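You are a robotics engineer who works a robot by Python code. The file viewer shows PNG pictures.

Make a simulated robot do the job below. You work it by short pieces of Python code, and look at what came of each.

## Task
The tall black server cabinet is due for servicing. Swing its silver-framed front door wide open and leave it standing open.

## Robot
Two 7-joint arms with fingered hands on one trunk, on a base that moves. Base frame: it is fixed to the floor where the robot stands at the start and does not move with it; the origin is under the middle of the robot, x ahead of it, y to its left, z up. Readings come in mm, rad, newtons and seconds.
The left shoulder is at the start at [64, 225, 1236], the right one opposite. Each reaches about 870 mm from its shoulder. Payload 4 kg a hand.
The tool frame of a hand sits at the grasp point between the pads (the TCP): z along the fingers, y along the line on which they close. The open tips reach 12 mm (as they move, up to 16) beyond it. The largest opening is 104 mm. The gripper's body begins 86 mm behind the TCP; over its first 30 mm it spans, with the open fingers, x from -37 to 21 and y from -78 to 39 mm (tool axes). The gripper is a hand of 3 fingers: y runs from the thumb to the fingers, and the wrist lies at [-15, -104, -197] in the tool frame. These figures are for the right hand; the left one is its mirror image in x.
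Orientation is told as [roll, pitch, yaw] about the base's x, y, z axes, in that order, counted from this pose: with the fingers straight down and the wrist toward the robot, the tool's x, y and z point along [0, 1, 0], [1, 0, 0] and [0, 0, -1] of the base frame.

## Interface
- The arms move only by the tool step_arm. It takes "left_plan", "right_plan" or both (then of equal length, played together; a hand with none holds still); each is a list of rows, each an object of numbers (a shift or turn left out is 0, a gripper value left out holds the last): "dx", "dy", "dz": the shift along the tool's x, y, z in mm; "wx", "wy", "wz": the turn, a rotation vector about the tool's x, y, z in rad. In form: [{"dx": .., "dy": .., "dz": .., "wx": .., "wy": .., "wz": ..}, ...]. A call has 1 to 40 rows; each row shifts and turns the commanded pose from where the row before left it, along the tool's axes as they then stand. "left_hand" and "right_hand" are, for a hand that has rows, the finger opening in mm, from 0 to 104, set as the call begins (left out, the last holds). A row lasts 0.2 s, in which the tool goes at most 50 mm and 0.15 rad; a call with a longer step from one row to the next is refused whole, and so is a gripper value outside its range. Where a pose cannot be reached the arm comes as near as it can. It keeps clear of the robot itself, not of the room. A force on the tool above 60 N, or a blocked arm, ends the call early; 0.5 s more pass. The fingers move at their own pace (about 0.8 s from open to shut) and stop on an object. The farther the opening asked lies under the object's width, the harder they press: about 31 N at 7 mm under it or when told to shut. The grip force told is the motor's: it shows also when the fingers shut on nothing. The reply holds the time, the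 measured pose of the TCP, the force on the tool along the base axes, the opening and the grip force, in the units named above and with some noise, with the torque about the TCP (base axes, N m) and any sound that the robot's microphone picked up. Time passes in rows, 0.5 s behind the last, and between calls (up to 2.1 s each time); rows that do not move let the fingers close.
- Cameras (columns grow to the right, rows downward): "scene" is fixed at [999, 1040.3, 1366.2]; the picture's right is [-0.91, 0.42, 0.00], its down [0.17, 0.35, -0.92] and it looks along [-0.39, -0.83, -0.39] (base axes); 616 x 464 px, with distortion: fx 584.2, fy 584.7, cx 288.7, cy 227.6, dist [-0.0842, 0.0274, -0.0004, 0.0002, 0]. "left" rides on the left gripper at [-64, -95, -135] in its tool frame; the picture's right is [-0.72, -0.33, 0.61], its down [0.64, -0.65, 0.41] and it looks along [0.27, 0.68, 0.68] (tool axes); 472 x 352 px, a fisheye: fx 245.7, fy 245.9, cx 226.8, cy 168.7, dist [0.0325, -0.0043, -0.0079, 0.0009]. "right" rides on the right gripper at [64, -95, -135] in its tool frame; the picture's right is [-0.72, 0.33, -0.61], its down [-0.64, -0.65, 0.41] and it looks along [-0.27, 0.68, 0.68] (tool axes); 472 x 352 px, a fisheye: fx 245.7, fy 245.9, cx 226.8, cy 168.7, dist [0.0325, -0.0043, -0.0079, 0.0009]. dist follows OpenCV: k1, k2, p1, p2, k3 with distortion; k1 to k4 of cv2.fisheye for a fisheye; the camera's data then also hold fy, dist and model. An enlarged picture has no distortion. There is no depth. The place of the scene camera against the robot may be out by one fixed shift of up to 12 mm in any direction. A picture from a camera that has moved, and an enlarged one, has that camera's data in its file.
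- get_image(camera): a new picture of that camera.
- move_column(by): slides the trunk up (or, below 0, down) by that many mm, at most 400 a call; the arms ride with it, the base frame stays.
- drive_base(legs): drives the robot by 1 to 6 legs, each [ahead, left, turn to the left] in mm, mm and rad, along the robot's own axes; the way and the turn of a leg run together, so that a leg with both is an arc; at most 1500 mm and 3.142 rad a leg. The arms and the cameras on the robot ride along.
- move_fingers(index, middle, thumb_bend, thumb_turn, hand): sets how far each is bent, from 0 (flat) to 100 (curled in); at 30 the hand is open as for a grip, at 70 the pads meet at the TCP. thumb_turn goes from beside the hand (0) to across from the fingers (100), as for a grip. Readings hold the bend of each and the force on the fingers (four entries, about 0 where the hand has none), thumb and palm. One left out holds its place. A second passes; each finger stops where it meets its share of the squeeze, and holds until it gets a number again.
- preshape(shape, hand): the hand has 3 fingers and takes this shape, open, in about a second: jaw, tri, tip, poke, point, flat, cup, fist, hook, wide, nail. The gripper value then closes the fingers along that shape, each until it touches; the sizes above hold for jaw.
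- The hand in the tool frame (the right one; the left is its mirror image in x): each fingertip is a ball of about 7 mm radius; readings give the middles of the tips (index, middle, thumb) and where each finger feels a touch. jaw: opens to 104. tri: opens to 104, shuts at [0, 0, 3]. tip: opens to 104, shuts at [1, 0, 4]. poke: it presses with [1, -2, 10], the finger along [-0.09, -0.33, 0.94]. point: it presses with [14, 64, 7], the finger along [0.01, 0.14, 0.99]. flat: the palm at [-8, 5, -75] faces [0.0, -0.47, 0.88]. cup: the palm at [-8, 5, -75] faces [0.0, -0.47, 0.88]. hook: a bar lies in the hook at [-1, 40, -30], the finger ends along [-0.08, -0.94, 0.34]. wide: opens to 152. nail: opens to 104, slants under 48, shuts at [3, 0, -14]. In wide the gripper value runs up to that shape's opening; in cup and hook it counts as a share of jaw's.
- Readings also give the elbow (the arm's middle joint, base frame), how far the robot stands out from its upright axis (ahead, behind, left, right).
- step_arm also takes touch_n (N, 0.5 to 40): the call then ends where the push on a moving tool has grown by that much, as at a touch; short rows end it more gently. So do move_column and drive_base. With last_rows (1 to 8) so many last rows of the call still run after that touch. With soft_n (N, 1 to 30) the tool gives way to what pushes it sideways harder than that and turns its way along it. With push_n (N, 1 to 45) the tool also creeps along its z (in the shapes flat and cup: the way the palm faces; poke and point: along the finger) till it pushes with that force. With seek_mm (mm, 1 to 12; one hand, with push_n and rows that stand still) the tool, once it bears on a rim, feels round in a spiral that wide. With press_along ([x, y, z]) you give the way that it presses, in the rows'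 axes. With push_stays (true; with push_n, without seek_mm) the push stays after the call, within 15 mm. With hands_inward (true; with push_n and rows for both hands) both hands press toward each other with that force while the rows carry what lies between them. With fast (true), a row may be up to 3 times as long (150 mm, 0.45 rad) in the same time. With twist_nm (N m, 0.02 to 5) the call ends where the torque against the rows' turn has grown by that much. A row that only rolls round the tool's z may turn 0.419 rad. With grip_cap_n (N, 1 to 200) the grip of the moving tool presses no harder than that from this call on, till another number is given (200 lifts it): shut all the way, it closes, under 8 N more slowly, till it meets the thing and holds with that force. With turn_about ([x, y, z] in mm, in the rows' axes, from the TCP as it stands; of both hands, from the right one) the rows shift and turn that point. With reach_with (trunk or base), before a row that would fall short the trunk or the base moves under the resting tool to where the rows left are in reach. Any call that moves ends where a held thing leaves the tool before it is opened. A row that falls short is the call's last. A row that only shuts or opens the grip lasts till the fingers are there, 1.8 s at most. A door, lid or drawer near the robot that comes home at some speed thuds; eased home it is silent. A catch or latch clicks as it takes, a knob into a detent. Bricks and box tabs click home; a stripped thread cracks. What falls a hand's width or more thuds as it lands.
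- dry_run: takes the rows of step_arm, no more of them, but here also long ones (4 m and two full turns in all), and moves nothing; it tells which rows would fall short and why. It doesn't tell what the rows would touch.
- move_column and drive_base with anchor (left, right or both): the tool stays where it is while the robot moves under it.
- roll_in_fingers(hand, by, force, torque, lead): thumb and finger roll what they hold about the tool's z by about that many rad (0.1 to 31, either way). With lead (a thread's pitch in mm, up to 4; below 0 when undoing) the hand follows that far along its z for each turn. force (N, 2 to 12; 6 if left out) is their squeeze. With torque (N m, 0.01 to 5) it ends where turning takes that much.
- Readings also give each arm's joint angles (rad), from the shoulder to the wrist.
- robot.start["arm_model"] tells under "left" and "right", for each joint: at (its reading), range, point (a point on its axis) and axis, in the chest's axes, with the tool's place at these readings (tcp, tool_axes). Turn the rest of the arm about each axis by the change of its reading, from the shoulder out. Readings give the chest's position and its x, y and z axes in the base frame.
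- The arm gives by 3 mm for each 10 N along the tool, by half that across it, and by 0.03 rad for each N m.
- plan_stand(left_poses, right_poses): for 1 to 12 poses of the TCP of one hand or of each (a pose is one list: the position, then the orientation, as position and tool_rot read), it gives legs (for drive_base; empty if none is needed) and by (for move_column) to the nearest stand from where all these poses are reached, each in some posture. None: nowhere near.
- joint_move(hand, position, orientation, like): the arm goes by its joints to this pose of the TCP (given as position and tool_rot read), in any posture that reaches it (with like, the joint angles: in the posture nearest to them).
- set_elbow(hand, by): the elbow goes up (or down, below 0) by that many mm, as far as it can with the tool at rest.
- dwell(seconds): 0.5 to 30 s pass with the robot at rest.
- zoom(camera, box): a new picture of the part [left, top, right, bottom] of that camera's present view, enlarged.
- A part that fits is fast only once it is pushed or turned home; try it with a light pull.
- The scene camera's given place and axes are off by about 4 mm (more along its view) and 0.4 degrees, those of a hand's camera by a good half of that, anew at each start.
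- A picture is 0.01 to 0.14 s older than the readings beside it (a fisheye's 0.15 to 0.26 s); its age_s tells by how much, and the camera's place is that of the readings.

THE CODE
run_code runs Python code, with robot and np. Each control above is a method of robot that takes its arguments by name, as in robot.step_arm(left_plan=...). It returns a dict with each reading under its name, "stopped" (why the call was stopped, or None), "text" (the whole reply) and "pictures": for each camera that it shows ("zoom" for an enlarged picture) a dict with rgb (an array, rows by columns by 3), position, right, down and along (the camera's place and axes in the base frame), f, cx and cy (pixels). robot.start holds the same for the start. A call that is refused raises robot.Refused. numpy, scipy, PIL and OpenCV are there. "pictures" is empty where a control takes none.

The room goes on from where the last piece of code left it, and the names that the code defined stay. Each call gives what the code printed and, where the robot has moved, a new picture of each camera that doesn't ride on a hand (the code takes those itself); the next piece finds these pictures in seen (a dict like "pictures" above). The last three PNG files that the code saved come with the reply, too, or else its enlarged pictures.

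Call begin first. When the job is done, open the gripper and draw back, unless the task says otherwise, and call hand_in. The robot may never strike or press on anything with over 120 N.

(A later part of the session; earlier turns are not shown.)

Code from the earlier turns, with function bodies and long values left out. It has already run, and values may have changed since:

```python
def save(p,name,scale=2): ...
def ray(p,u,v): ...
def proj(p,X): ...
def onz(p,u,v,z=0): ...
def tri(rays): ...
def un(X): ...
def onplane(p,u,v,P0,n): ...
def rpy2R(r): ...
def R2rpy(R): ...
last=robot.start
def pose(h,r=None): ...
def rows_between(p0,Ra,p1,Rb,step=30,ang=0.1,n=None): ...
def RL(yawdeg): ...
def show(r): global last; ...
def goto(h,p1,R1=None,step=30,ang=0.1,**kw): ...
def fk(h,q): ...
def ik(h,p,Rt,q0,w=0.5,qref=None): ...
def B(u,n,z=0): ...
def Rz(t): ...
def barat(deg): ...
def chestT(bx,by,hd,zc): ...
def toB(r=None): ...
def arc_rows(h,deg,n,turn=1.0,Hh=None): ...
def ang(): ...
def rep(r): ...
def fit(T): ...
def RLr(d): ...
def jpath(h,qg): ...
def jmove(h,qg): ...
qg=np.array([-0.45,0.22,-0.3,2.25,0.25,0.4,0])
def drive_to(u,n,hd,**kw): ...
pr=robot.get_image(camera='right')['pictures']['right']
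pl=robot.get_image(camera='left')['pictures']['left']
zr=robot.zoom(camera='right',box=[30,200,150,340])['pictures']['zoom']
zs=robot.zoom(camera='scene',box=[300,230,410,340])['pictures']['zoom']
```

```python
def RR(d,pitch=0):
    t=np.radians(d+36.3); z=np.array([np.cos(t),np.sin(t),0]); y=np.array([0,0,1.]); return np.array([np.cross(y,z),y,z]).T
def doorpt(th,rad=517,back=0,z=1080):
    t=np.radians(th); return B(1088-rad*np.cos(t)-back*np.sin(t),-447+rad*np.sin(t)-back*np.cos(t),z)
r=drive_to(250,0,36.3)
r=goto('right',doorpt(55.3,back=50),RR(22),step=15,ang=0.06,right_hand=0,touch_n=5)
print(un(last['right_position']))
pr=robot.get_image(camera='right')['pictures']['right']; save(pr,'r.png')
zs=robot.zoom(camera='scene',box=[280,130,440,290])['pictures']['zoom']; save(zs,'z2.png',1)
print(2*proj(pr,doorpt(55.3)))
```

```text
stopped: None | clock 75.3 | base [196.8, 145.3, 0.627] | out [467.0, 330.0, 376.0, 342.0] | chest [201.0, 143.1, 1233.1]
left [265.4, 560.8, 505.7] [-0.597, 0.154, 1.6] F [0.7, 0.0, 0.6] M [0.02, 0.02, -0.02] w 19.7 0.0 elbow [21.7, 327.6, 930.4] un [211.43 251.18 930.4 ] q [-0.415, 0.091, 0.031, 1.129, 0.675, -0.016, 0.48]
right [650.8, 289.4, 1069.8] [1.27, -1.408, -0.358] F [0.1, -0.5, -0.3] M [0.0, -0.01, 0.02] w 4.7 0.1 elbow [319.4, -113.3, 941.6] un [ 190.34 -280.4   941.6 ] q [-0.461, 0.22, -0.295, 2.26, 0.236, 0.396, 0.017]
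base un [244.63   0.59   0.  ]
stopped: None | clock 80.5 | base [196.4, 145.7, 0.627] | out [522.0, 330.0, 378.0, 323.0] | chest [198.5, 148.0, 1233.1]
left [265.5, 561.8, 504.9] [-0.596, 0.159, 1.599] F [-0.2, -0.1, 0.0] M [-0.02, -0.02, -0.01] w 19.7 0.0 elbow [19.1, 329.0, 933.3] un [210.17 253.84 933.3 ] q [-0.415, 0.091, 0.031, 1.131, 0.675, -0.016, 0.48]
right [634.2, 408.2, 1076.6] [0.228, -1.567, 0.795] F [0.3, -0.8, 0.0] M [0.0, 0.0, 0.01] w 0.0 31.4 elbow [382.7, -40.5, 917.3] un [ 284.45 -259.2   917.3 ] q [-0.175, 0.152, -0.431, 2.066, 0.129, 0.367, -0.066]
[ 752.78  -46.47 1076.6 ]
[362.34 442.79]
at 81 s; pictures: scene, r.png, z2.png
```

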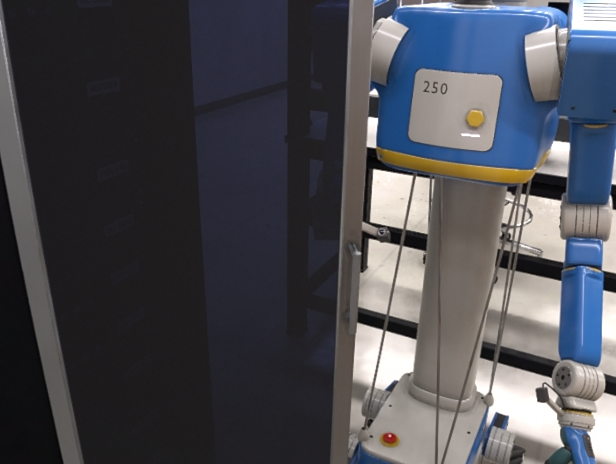

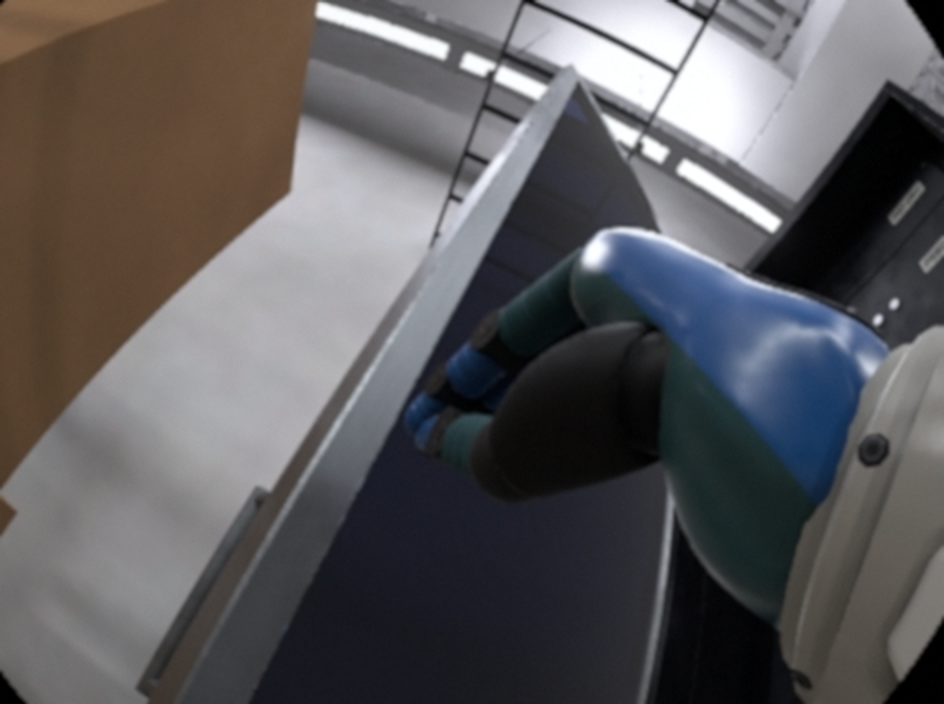

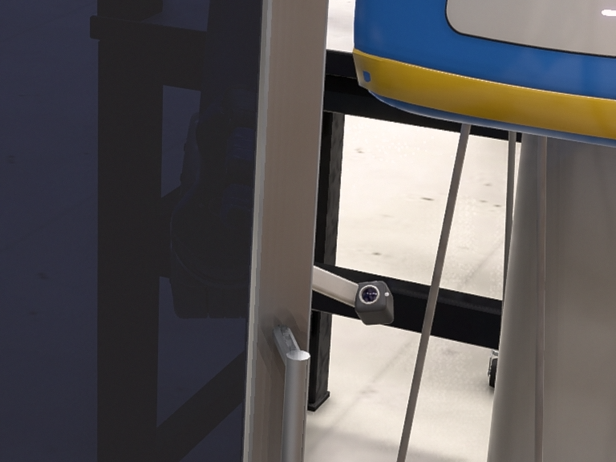

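```python
def tcpang():
    q=un(last['right_position']); d=q[:2]-np.array([1088,-447]); return np.degrees(np.arctan2(d[1],-d[0])),np.linalg.norm(d)
def push_rows(th1,rad=517,dth=0.6):
    th0,r0=tcpang(); n=int(np.ceil(abs(th1-th0)/dth)); n=min(n,38); p,R=pose('right'); rows=[]
    for i in range(1,n+1):
        th=th0+(th1-th0)*i/n; p1=doorpt(th,r0+(rad-r0)*min(1,i/4)); R1=RR(22-0.5*max(0,th-52))
        rows+=rows_between(p,R,p1,R1,n=1); p,R=p1,R1
    return rows
def repR(r):
    show(r); p,R=pose('right'); print('toolF',R.T@np.array(r['right_force']),'mean',r.get('right_mean force'),'fingers',r['right_finger forces'],r.get('right_touch'),'ang',tcpang(),un(p))
    for l in r['text'].split('\n'):
        if l.split(':')[0] not in r: print('  >>',l)
    return r
r=repR(robot.step_arm(right_plan=push_rows(66),touch_n=8))
pr=robot.get_image(camera='right')['pictures']['right']; save(pr,'r.png')
```

```text
stopped: None | clock 86.9 | base [196.4, 145.7, 0.627] | out [647.0, 330.0, 378.0, 306.0] | chest [198.3, 148.4, 1233.3]
left [265.5, 562.1, 504.6] [-0.596, 0.159, 1.599] F [0.6, -0.5, -0.2] M [0.0, -0.03, -0.01] w 19.7 0.0 elbow [19.1, 329.0, 933.3] un [210.17 253.84 933.3 ] q [-0.414, 0.091, 0.028, 1.127, 0.677, -0.014, 0.482]
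right [693.7, 540.5, 1081.5] [-1.787, -1.564, 2.681] F [-0.1, -0.1, -0.8] M [-0.01, 0.01, 0.01] w 0.0 31.0 elbow [450.2, 87.5, 928.4] un [ 414.63 -196.01  928.4 ] q [0.225, -0.04, -0.442, 1.613, 0.534, 0.457, -0.586]
toolF [ 0.02 -0.8  -0.14] mean None fingers [0.0, 0.0, 0.1, 0.1, 0.0, 0.0] None ang (np.float64(66.11865600846716), np.float64(516.1111226989016)) [ 879.06   24.92 1081.5 ]
at 87 s; pictures: scene, r.png
```

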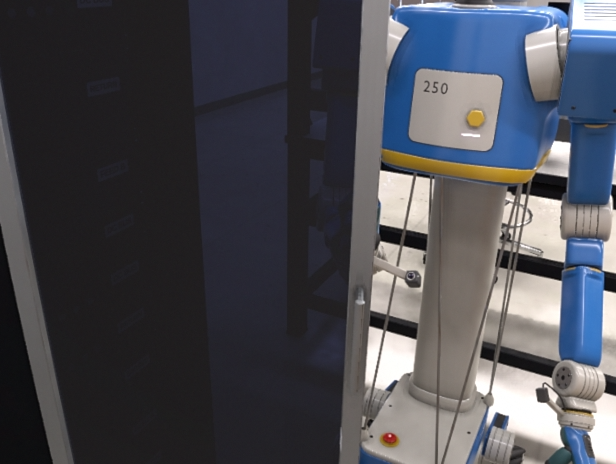

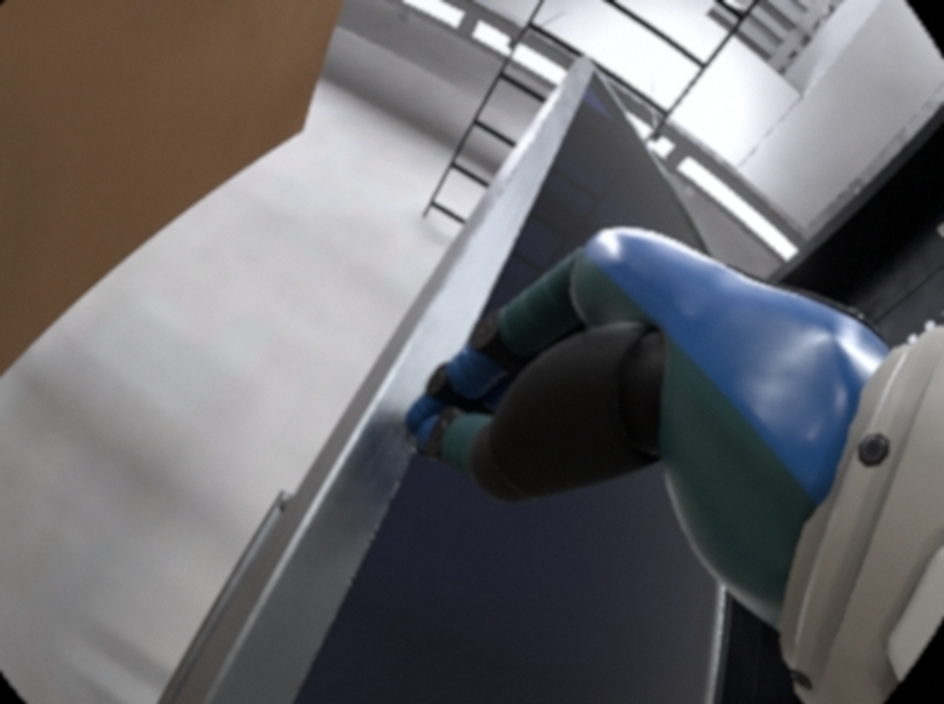

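```python
r=drive_to(400,-5,36.3,anchor='right')
r=repR(robot.step_arm(right_plan=push_rows(86,dth=0.55),touch_n=6))
pr=robot.get_image(camera='right')['pictures']['right']; save(pr,'r.png')
pl=robot.get_image(camera='left')['pictures']['left']; save(pl,'l.png')
```

```text
stopped: None | clock 90.9 | base [324.5, 230.1, 0.628] | out [492.0, 342.0, 378.0, 304.0] | chest [324.3, 233.0, 1233.5]
left [390.9, 647.2, 504.8] [-0.598, 0.157, 1.603] F [-0.1, 0.1, 0.4] M [0.01, -0.01, 0.01] w 19.7 0.1 elbow [150.8, 412.1, 932.5] un [365.5  242.85 932.5 ] q [-0.414, 0.091, 0.03, 1.127, 0.677, -0.014, 0.482]
right [691.4, 536.2, 1082.9] [-1.8, -1.564, 2.696] F [-0.3, 0.0, 0.3] M [-0.02, 0.02, 0.01] w 0.0 30.8 elbow [466.5, 78.6, 914.8] un [ 422.5  -212.83  914.8 ] q [-0.213, 0.01, -0.674, 2.032, 0.457, 0.445, -0.717]
base un [397.75  -6.66   0.  ]
stopped: None | clock 99.2 | base [324.5, 230.0, 0.628] | out [666.0, 341.0, 378.0, 304.0] | chest [326.4, 233.3, 1232.8]
left [391.0, 647.0, 504.8] [-0.598, 0.157, 1.603] F [0.9, 0.1, -0.6] M [0.02, -0.02, -0.02] w 19.7 0.1 elbow [148.6, 410.2, 933.0] un [362.6  242.62 933.  ] q [-0.415, 0.091, 0.03, 1.131, 0.675, -0.016, 0.48]
right [807.7, 677.4, 1078.7] [1.926, -1.569, -1.209] F [0.1, 0.2, -0.6] M [-0.02, -0.01, 0.0] w 0.0 31.0 elbow [624.7, 215.4, 955.8] un [ 630.98 -196.23  955.8 ] q [0.464, -0.023, -0.689, 1.382, 1.101, 0.834, -1.121]
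toolF [ 0.08 -0.6   0.21] mean None fingers [0.0, 0.1, 0.1, 0.2, 0.0, 0.0] None ang (np.float64(85.9971202100818), np.float64(516.0255961768156)) [1051.98   67.77 1078.7 ]
at 99 s; pictures: scene, r.png, l.png
```

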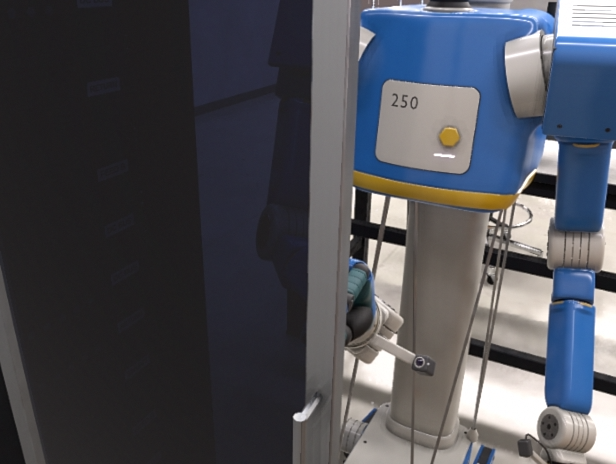

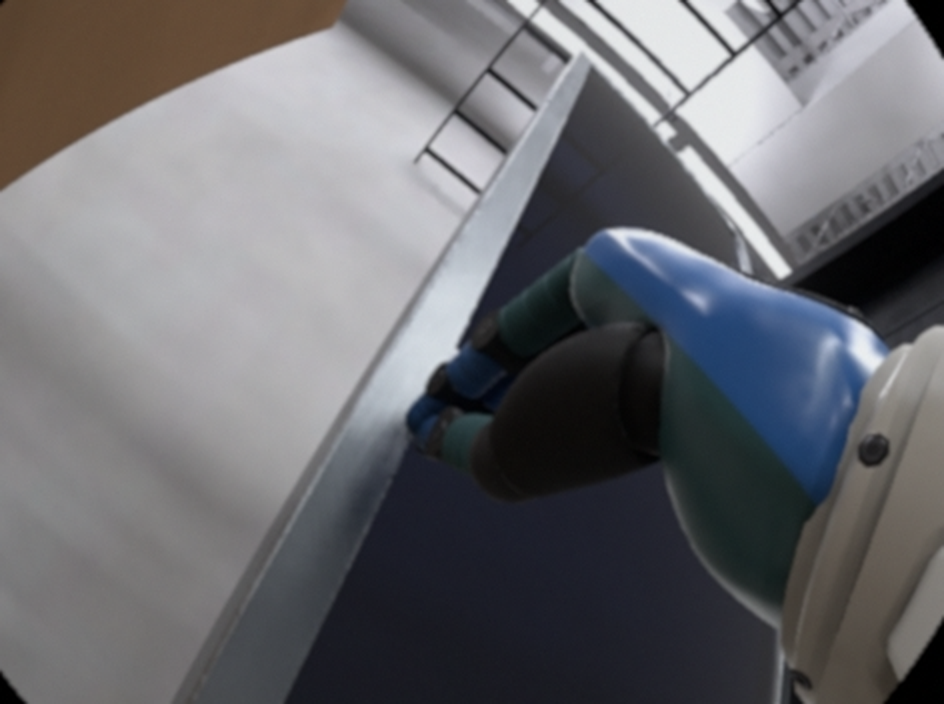

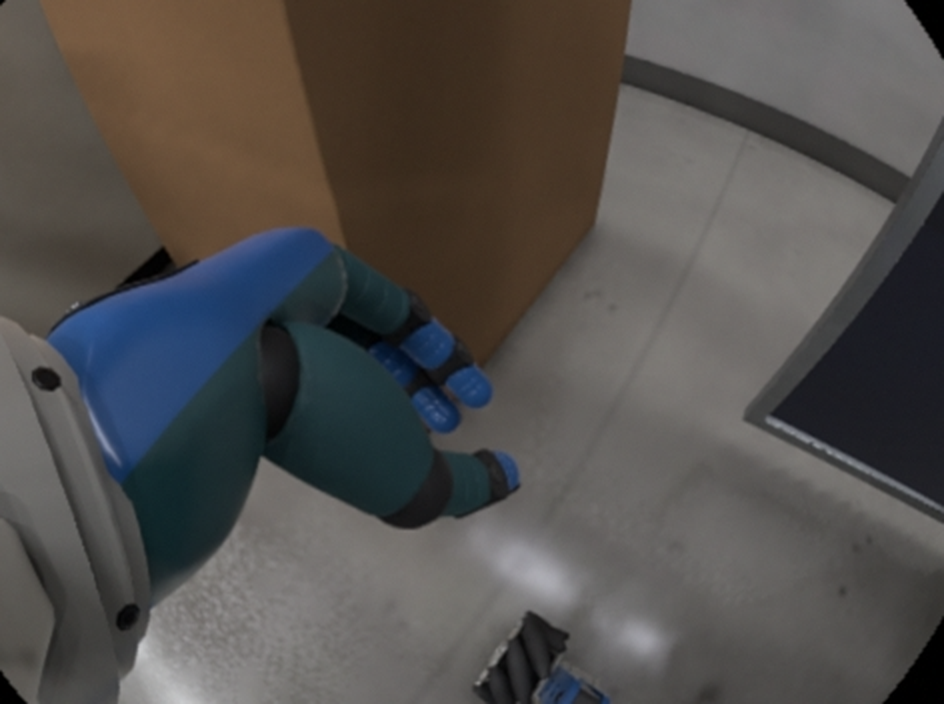

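```python
r=drive_to(550,-15,36.3,anchor='right')
r=repR(robot.step_arm(right_plan=push_rows(104,dth=0.5),touch_n=4))
pr=robot.get_image(camera='right')['pictures']['right']; save(pr,'r.png')
pl=robot.get_image(camera='left')['pictures']['left']; save(pl,'l.png')
```

```text
stopped: None | clock 102.7 | base [451.6, 312.3, 0.635] | out [515.0, 344.0, 378.0, 306.0] | chest [454.1, 316.8, 1234.4]
left [517.1, 731.8, 505.6] [-0.597, 0.158, 1.606] F [-0.8, -0.5, -0.7] M [-0.02, 0.04, 0.02] w 19.7 0.1 elbow [271.9, 493.2, 930.6] un [511.11 236.52 930.6 ] q [-0.414, 0.093, 0.028, 1.126, 0.677, -0.012, 0.482]
right [808.2, 678.3, 1077.9] [1.391, -1.567, -0.67] F [0.1, 0.5, 0.1] M [-0.02, 0.03, 0.0] w 0.0 31.0 elbow [668.1, 216.4, 917.1] un [ 666.55 -221.12  917.1 ] q [0.093, 0.014, -0.901, 1.805, 1.026, 0.845, -1.351]
base un [548.84 -15.66   0.  ]
stopped: None | clock 110.9 | base [451.4, 312.3, 0.635] | out [675.0, 344.0, 378.0, 306.0] | chest [452.5, 318.0, 1234.8]
left [515.6, 731.3, 505.1] [-0.597, 0.158, 1.606] F [-0.2, -0.3, -0.5] M [0.0, 0.0, 0.03] w 19.7 0.1 elbow [274.6, 495.1, 933.6] un [514.41 236.45 933.6 ] q [-0.414, 0.094, 0.026, 1.124, 0.679, -0.01, 0.482]
right [943.7, 761.6, 1081.6] [0.168, -1.567, 0.4] F [-0.9, -0.1, -0.5] M [0.0, -0.01, -0.02] w 0.0 30.8 elbow [763.6, 321.8, 970.0] un [ 805.92 -192.71  970.  ] q [0.55, -0.023, -0.761, 1.312, 1.253, 1.028, -1.278]
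toolF [ 0.4  -0.5  -0.81] mean None fingers [0.0, 0.0, 0.0, 0.1, 0.1, 0.0] None ang (np.float64(103.81088877613817), np.float64(517.0609274491427)) [1211.43   55.11 1081.6 ]
at 111 s; pictures: scene, r.png, l.png
```

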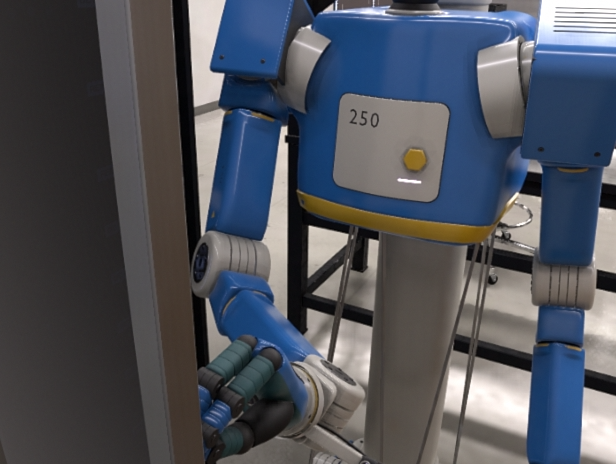

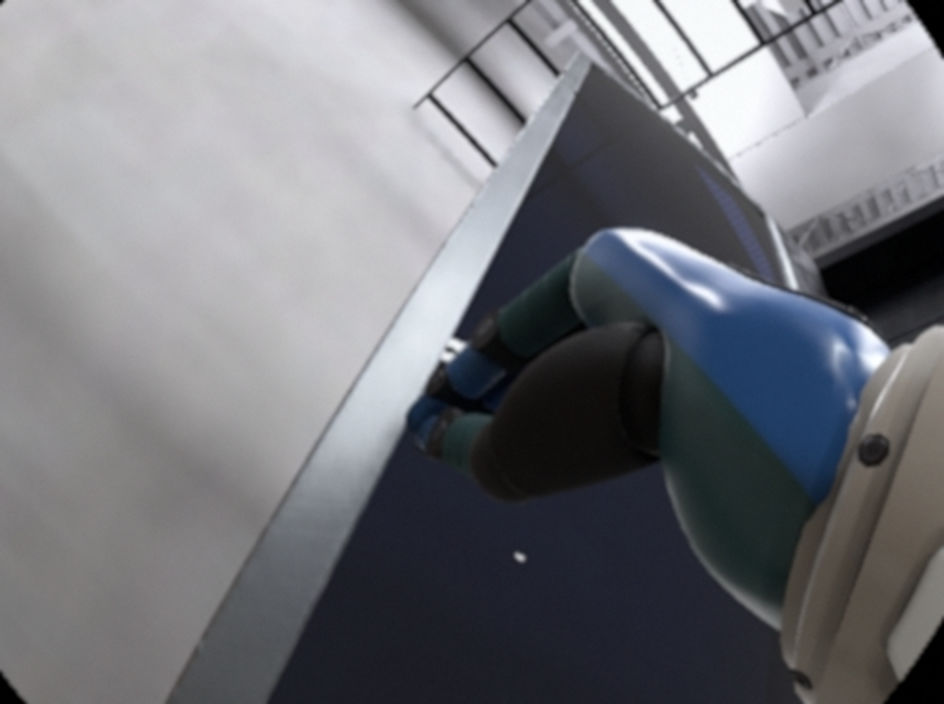

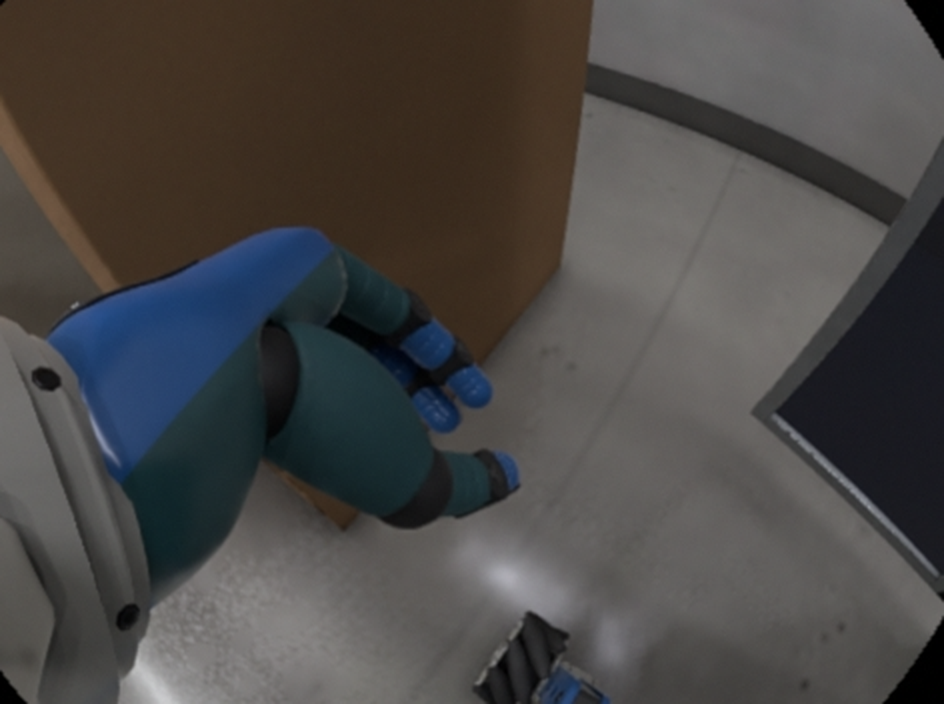

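```python
r=drive_to(640,-20,36.3,anchor='right')
r=repR(robot.step_arm(right_plan=push_rows(120,dth=0.43),touch_n=4))
pr=robot.get_image(camera='right')['pictures']['right']; save(pr,'r.png')
pl=robot.get_image(camera='left')['pictures']['left']; save(pl,'l.png')
```

```text
stopped: None | clock 113.8 | base [531.5, 364.6, 0.639] | out [584.0, 346.0, 379.0, 305.0] | chest [531.2, 368.8, 1235.1]
left [592.4, 782.6, 504.3] [-0.596, 0.158, 1.61] F [-0.6, 0.0, -0.9] M [0.02, 0.01, 0.03] w 19.7 0.2 elbow [353.2, 545.5, 932.8] un [607.6  230.53 932.8 ] q [-0.412, 0.094, 0.026, 1.122, 0.679, -0.01, 0.482]
right [944.2, 765.9, 1081.9] [0.041, -1.566, 0.533] F [0.9, 0.3, -0.2] M [0.0, 0.0, 0.0] w 0.0 31.3 elbow [801.1, 326.7, 940.4] un [ 839.04 -210.96  940.4 ] q [0.335, -0.002, -0.873, 1.6, 1.211, 1.042, -1.449]
base un [644.2  -20.81   0.  ]
stopped: stopped in row 16 (right hand): the force on the tool changed by as much as was asked; the commanded pose now lies on the row's line, as far along as the tool got | clock 117.5 | base [531.5, 364.6, 0.639] | out [632.0, 346.0, 378.0, 305.0] | chest [531.0, 368.4, 1235.1]
left [592.5, 782.3, 504.5] [-0.597, 0.156, 1.61] F [-0.4, -0.5, -0.6] M [0.02, 0.02, -0.04] w 19.7 0.0 elbow [353.2, 545.5, 932.8] un [607.6  230.53 932.8 ] q [-0.412, 0.093, 0.026, 1.122, 0.679, -0.01, 0.482]
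right [994.1, 777.9, 1079.8] [-1.352, -1.569, 1.861] F [-0.1, 0.3, -0.2] M [-0.02, -0.02, -0.01] w 0.0 30.7 elbow [816.7, 344.0, 948.6] un [ 861.85 -206.26  948.6 ] q [0.419, -0.023, -0.782, 1.464, 1.208, 1.052, -1.389]
toolF [ 0.31 -0.2   0.06] mean None fingers [0.0, 0.0, 0.1, 0.0, 0.0, 0.0] None ang (np.float64(109.68932209816703), np.float64(515.5540259588555)) [1261.7    38.41 1079.8 ]
at 118 s; pictures: scene, r.png, l.png
```

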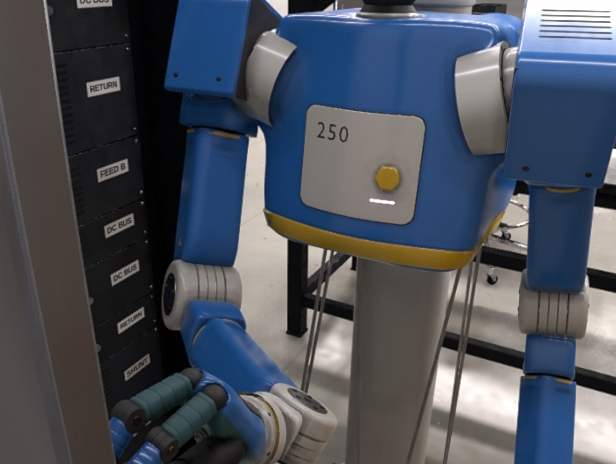

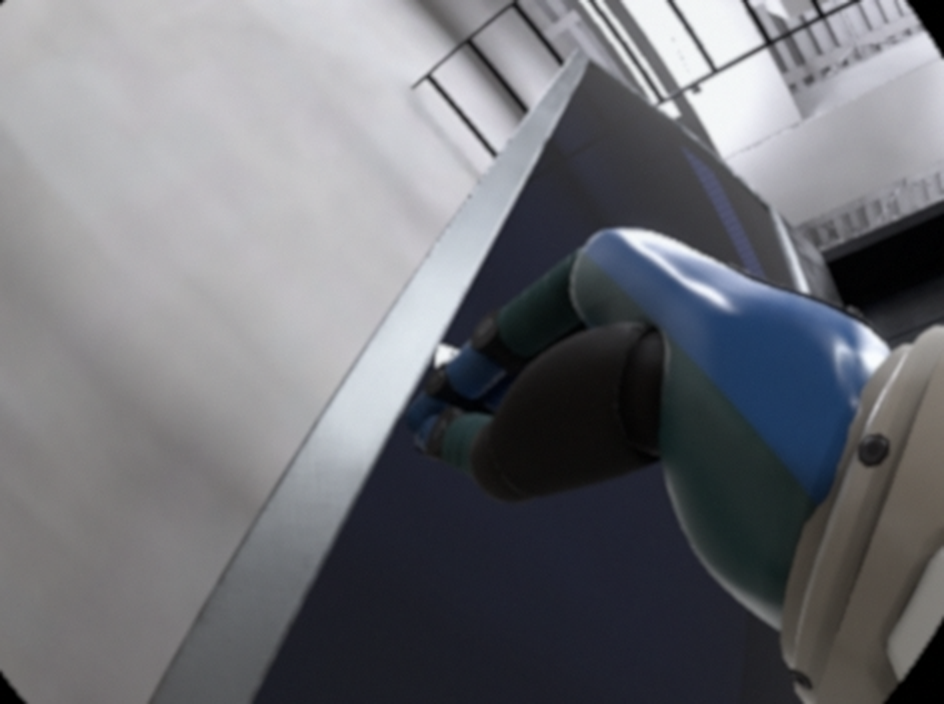

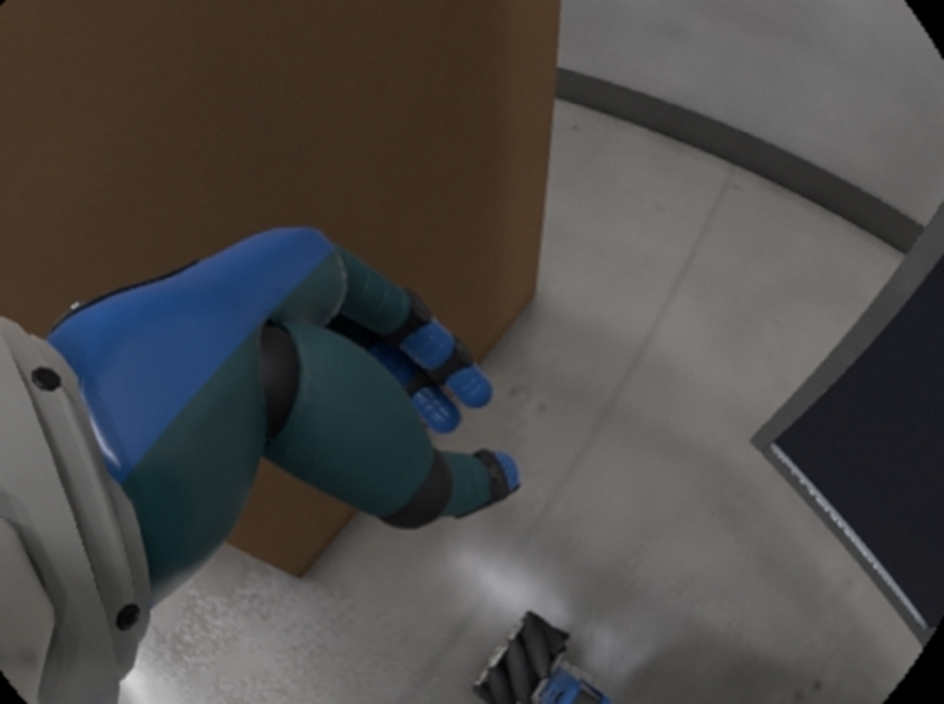

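```python
a_=un(onz(pl,752/2,442/2,100)); b_=un(onz(pl,925/2,645/2,100)); d=a_-b_; print(a_,b_,np.degrees(np.arctan2(d[1],-d[0])))
r=repR(robot.step_arm(right_plan=push_rows(118,rad=521,dth=0.22),touch_n=4))
pr=robot.get_image(camera='right')['pictures']['right']; save(pr,'r.png')
pl=robot.get_image(camera='left')['pictures']['left']; save(pl,'l.png')
```

```text
[1280.28   63.6   100.  ] [1140.15 -327.91  100.  ] 109.69392307605331
stopped: stopped in row 2 (right hand): the force on the tool changed by as much as was asked; the commanded pose now lies on the row's line, as far along as the tool got | clock 118.5 | base [531.5, 364.6, 0.639] | out [632.0, 346.0, 378.0, 305.0] | chest [530.9, 368.3, 1235.1]
left [592.4, 782.4, 504.5] [-0.596, 0.156, 1.61] F [0.8, -0.2, -0.1] M [0.01, -0.01, -0.04] w 19.7 0.0 elbow [353.2, 545.5, 932.8] un [607.6  230.53 932.8 ] q [-0.412, 0.094, 0.026, 1.122, 0.679, -0.01, 0.482]
right [994.9, 778.2, 1079.7] [-1.109, -1.568, 1.618] F [-0.8, 0.5, -0.2] M [-0.01, 0.02, 0.0] w 0.0 31.0 elbow [820.3, 344.9, 947.8] un [ 865.29 -207.66  947.8 ] q [0.421, -0.024, -0.78, 1.459, 1.206, 1.052, -1.386]
toolF [ 0.83 -0.2  -0.45] mean None fingers [0.1, 0.0, 0.0, 0.1, 0.0, 0.1] None ang (np.float64(109.78403944283097), np.float64(515.6135177294598)) [1262.52   38.18 1079.7 ]
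at 119 s; pictures: scene, r.png, l.png
```

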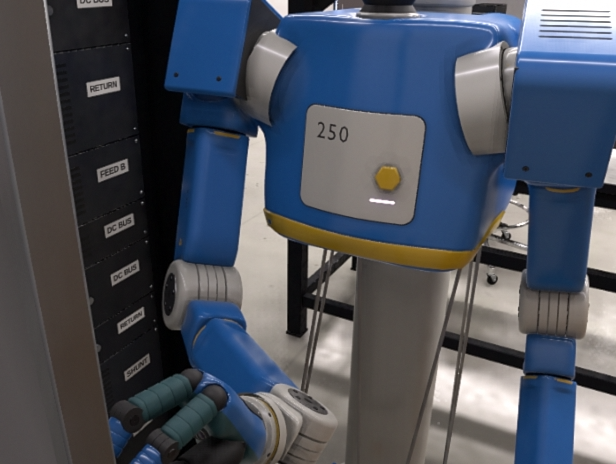

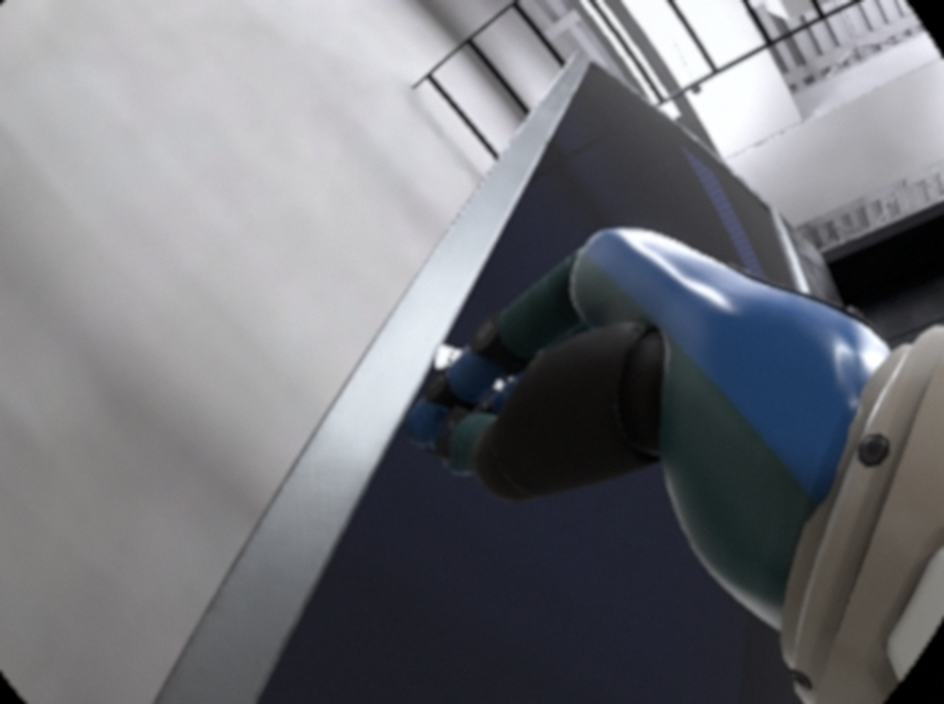

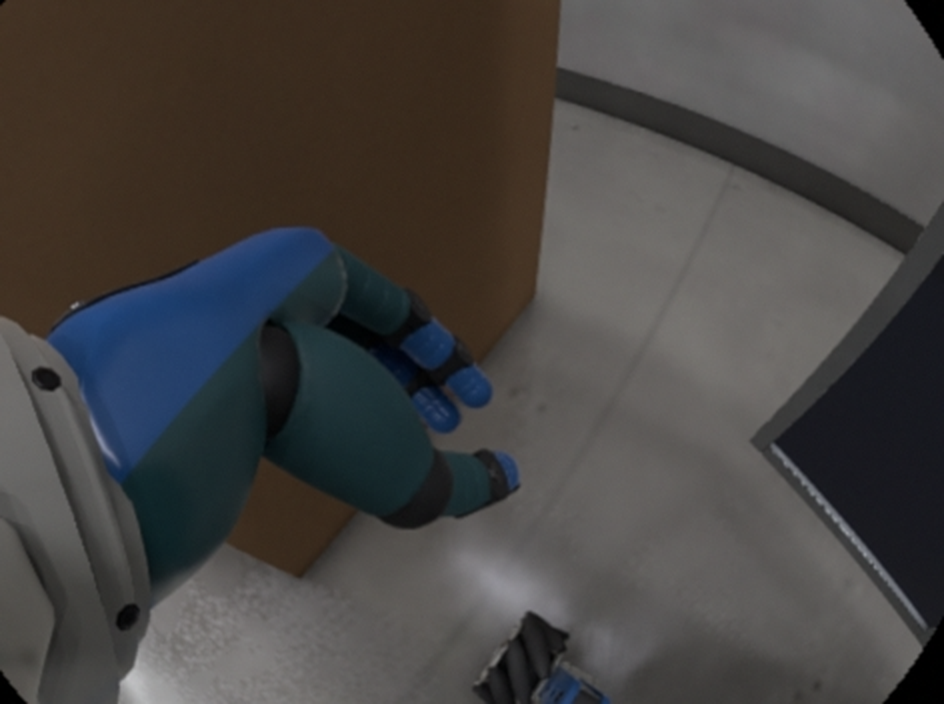

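```python
print(last['right_fingertips'],last['right_bend'])
p,R=pose('right')
r=goto('right',p-B(40,-12),step=4)
p,R=pose('right')
r=goto('right',p-B(60,5),step=15)
pl=robot.get_image(camera='left')['pictures']['left']; save(pl,'l.png')
pr=robot.get_image(camera='right')['pictures']['right']; save(pr,'r.png')
print(last['right_fingertips'])
```

```text
[[6.6, 1.9, 3.7], [-13.1, 1.8, 1.6], [-2.6, 3.4, -0.7]] [71.0, 72.0, 74.0, 100.0]
stopped: None | clock 121.3 | base [531.5, 364.6, 0.639] | out [593.0, 346.0, 378.0, 305.0] | chest [531.0, 368.3, 1235.4]
left [592.3, 782.4, 504.5] [-0.596, 0.156, 1.61] F [0.4, -0.1, -0.1] M [0.02, 0.02, -0.02] w 19.7 0.1 elbow [352.5, 546.8, 930.1] un [607.8 232.  930.1] q [-0.412, 0.094, 0.024, 1.121, 0.679, -0.009, 0.483]
right [957.0, 763.4, 1080.0] [-0.96, -1.569, 1.471] F [0.2, 0.0, 0.0] M [-0.01, 0.01, 0.0] w 0.0 31.0 elbow [810.2, 332.8, 940.9] un [ 849.99 -211.44  940.9 ] q [0.368, -0.007, -0.871, 1.555, 1.223, 1.105, -1.466]
stopped: None | clock 122.9 | base [531.5, 364.6, 0.639] | out [533.0, 346.0, 378.0, 305.0] | chest [531.1, 367.9, 1234.4]
left [592.4, 782.4, 504.6] [-0.596, 0.156, 1.61] F [0.3, -0.2, -1.5] M [-0.01, 0.02, 0.0] w 19.7 0.1 elbow [352.5, 546.8, 930.1] un [607.8 232.  930.1] q [-0.41, 0.094, 0.024, 1.119, 0.679, -0.009, 0.483]
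right [911.8, 724.4, 1078.8] [-0.952, -1.57, 1.463] F [0.2, 0.4, -0.6] M [0.02, -0.03, -0.01] w 0.0 31.6 elbow [782.8, 298.4, 927.6] un [ 807.54 -222.94  927.6 ] q [0.241, 0.03, -0.965, 1.717, 1.183, 1.133, -1.552]
[[6.5, -0.9, 2.1], [-11.9, 2.5, 2.8], [-2.6, 7.9, -0.6]]
at 124 s; pictures: scene, l.png, r.png
```

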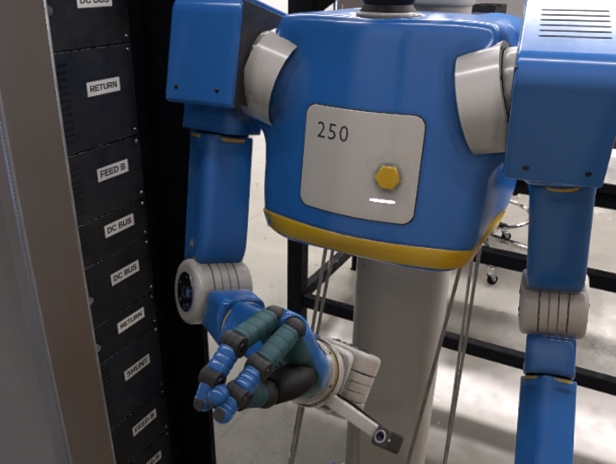

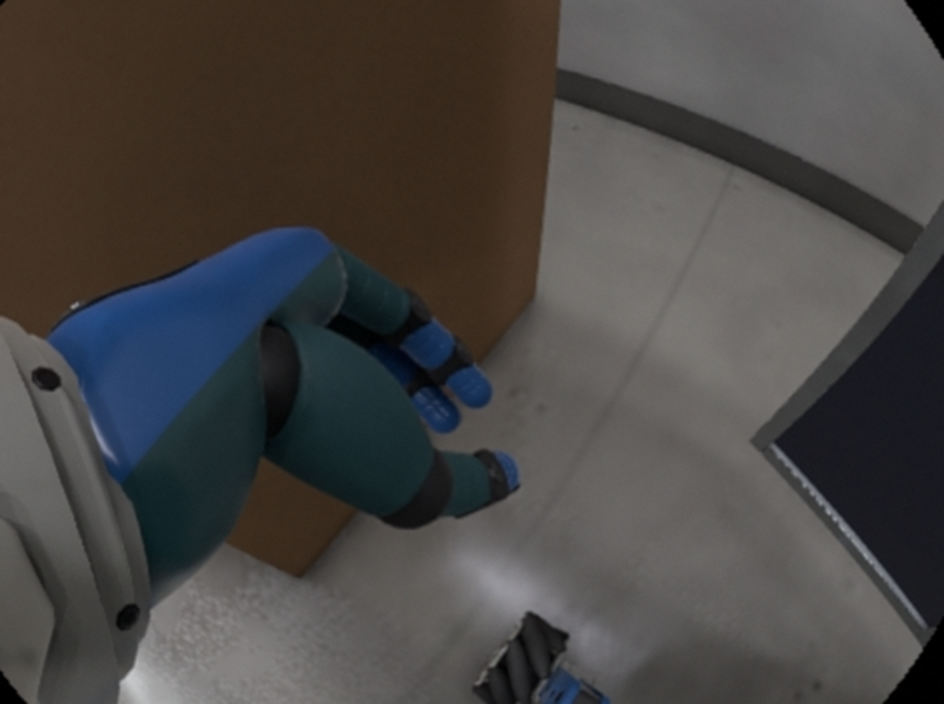

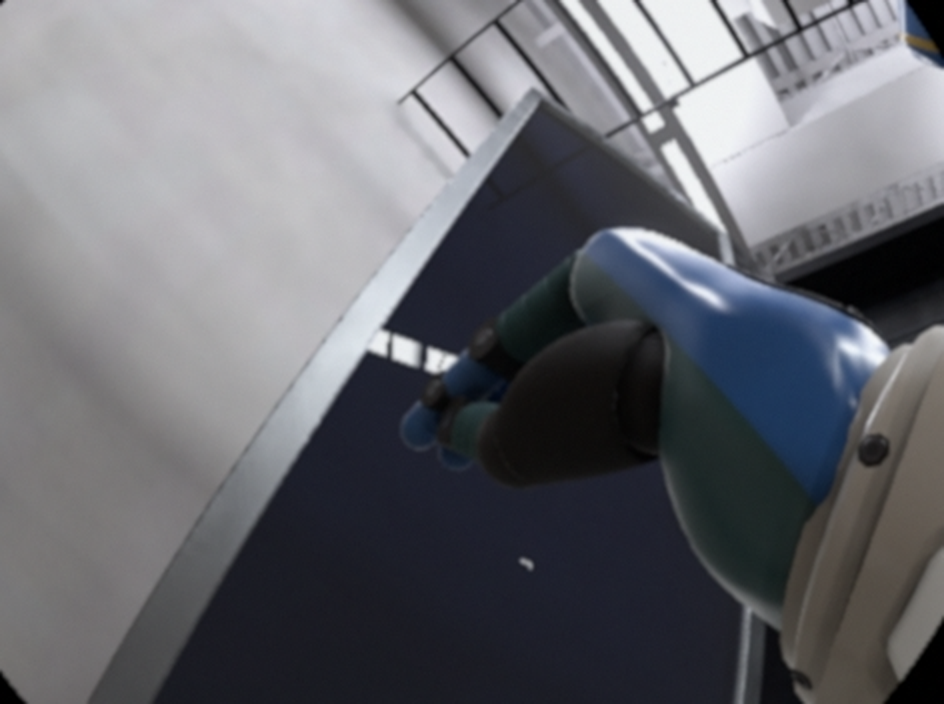

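```python
r=drive_to(200,0,36.6)
r=show(robot.step_arm(right_plan=[{}]*5,left_plan=[{}]*5,right_hand=104,left_hand=104))
s1=robot.get_image(camera='scene')['pictures']['scene']
r=show(robot.dwell(seconds=10))
s2=robot.get_image(camera='scene')['pictures']['scene']
def edge(s):
    g=np.asarray(s['rgb']).astype(float).mean(2)[200:210,40:120].mean(0); return 40+int(np.argmin(np.diff(g)))
print('door edge column',edge(s1),edge(s2),edge(seen['scene']))
pl=robot.get_image(camera='left')['pictures']['left']; save(pl,'l.png')
pr=robot.get_image(camera='right')['pictures']['right']; save(pr,'r.png')
print(2*proj(pl,B(1280,63.6,100)),2*proj(pl,B(1140,-328,100)),2*proj(pl,B(811,481,0)))
```

```text
stopped: None | clock 126.9 | base [166.4, 127.1, 0.628] | out [531.0, 338.0, 378.0, 306.0] | chest [165.8, 129.5, 1233.9]
left [229.3, 543.8, 504.2] [-0.597, 0.157, 1.603] F [0.5, -1.0, 0.3] M [-0.01, -0.02, 0.01] w 19.7 0.1 elbow [-12.4, 309.9, 933.4] un [173.47 257.1  933.4 ] q [-0.41, 0.094, 0.024, 1.119, 0.681, -0.009, 0.483]
right [547.9, 482.7, 1078.5] [-0.986, -1.569, 1.489] F [-0.1, 0.0, 0.9] M [-0.02, 0.0, -0.01] w 0.0 31.1 elbow [417.4, 59.6, 927.6] un [ 371.68 -199.07  927.6 ] q [0.243, 0.03, -0.965, 1.717, 1.183, 1.133, -1.552]
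base un [209.35   3.92   0.  ]
stopped: None | clock 132.8 | base [166.5, 127.0, 0.628] | out [534.0, 338.0, 385.0, 306.0] | chest [165.5, 129.1, 1233.9]
left [229.2, 543.6, 504.3] [-0.597, 0.156, 1.603] F [-0.3, -0.1, 0.3] M [0.0, 0.0, 0.01] w 96.3 0.0 elbow [-12.4, 309.9, 933.4] un [173.47 257.1  933.4 ] q [-0.41, 0.094, 0.024, 1.119, 0.679, -0.009, 0.483]
right [547.6, 482.4, 1078.8] [-1.275, -1.569, 1.778] F [-1.0, 1.0, -0.6] M [0.0, 0.02, -0.02] w 96.7 0.1 elbow [417.4, 59.6, 927.6] un [ 371.68 -199.07  927.6 ] q [0.243, 0.03, -0.965, 1.717, 1.183, 1.133, -1.552]
stopped: None | clock 143.1 | base [166.5, 127.0, 0.628] | out [534.0, 338.0, 385.0, 306.0] | chest [165.5, 129.1, 1233.9]
left [229.2, 543.6, 504.3] [-0.597, 0.156, 1.603] F [0.5, -0.1, -0.4] M [-0.01, -0.01, -0.01] w 96.3 0.0 elbow [-12.4, 309.9, 933.4] un [173.47 257.1  933.4 ] q [-0.41, 0.094, 0.024, 1.119, 0.679, -0.009, 0.483]
right [547.6, 482.4, 1078.8] [-1.264, -1.569, 1.766] F [-0.9, -1.1, 0.4] M [-0.04, 0.0, -0.01] w 96.7 0.0 elbow [417.4, 59.6, 927.6] un [ 371.68 -199.07  927.6 ] q [0.243, 0.03, -0.965, 1.717, 1.183, 1.133, -1.552]
door edge column 74 74 74
[811.49 260.71] [965.08 409.34] [493.17 364.46]
at 144 s; pictures: scene, l.png, r.png
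```

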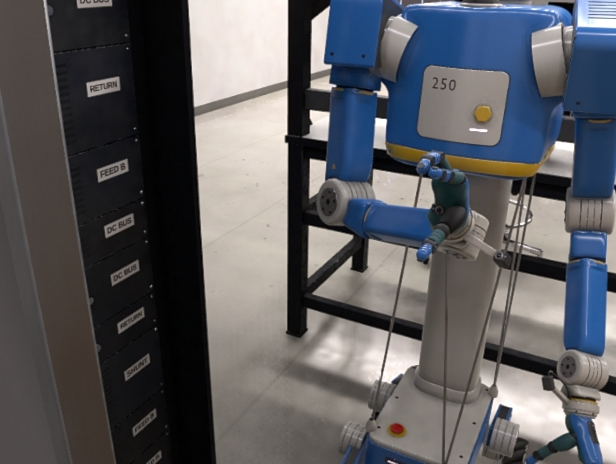

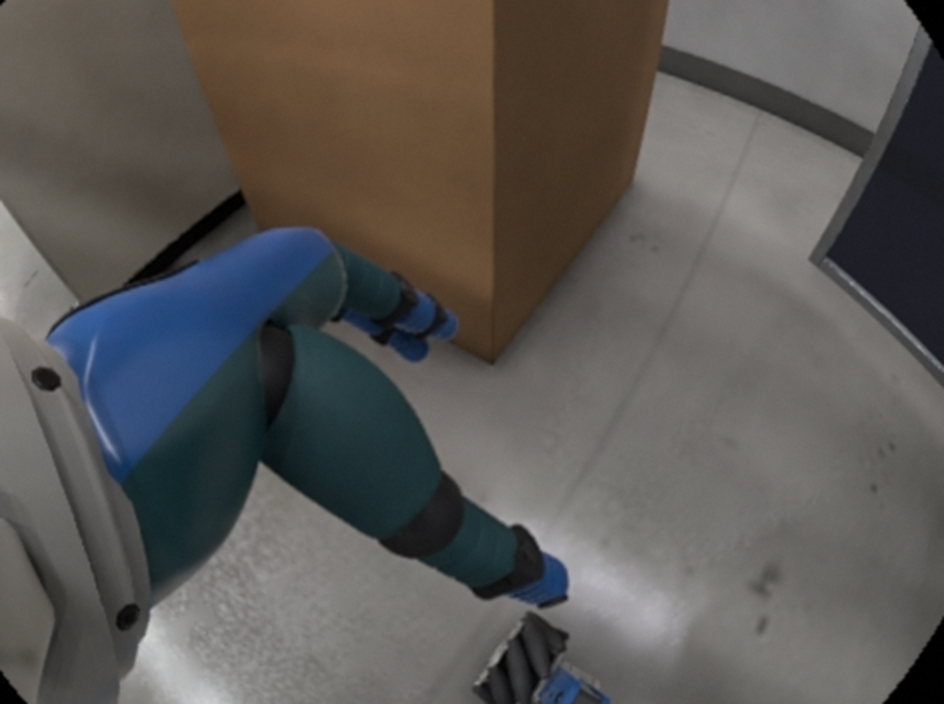

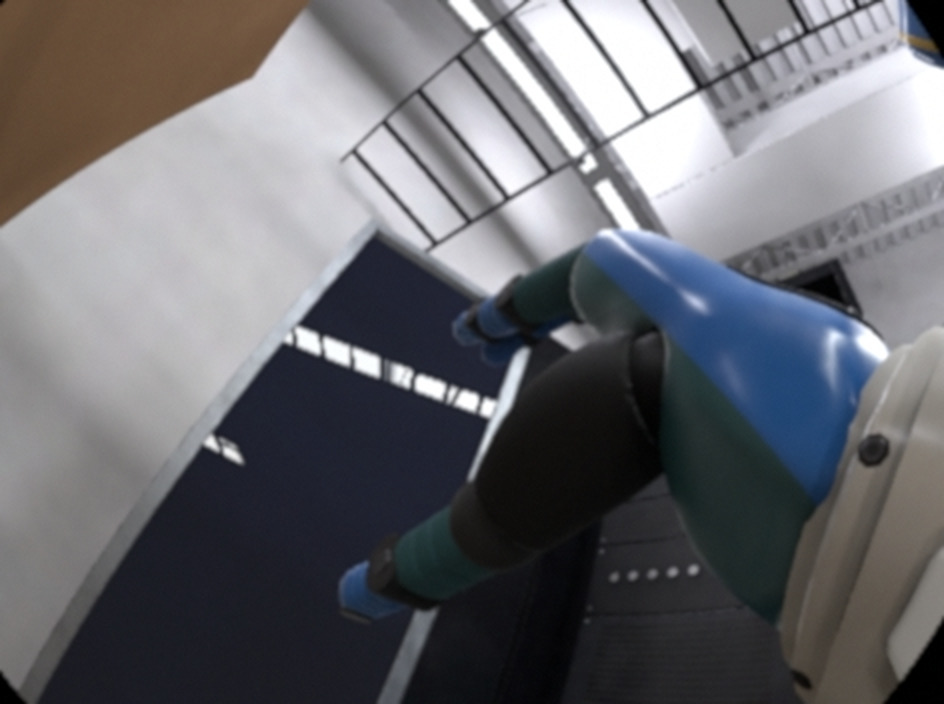

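Request:
hand_in()

```text
Handed in.
```

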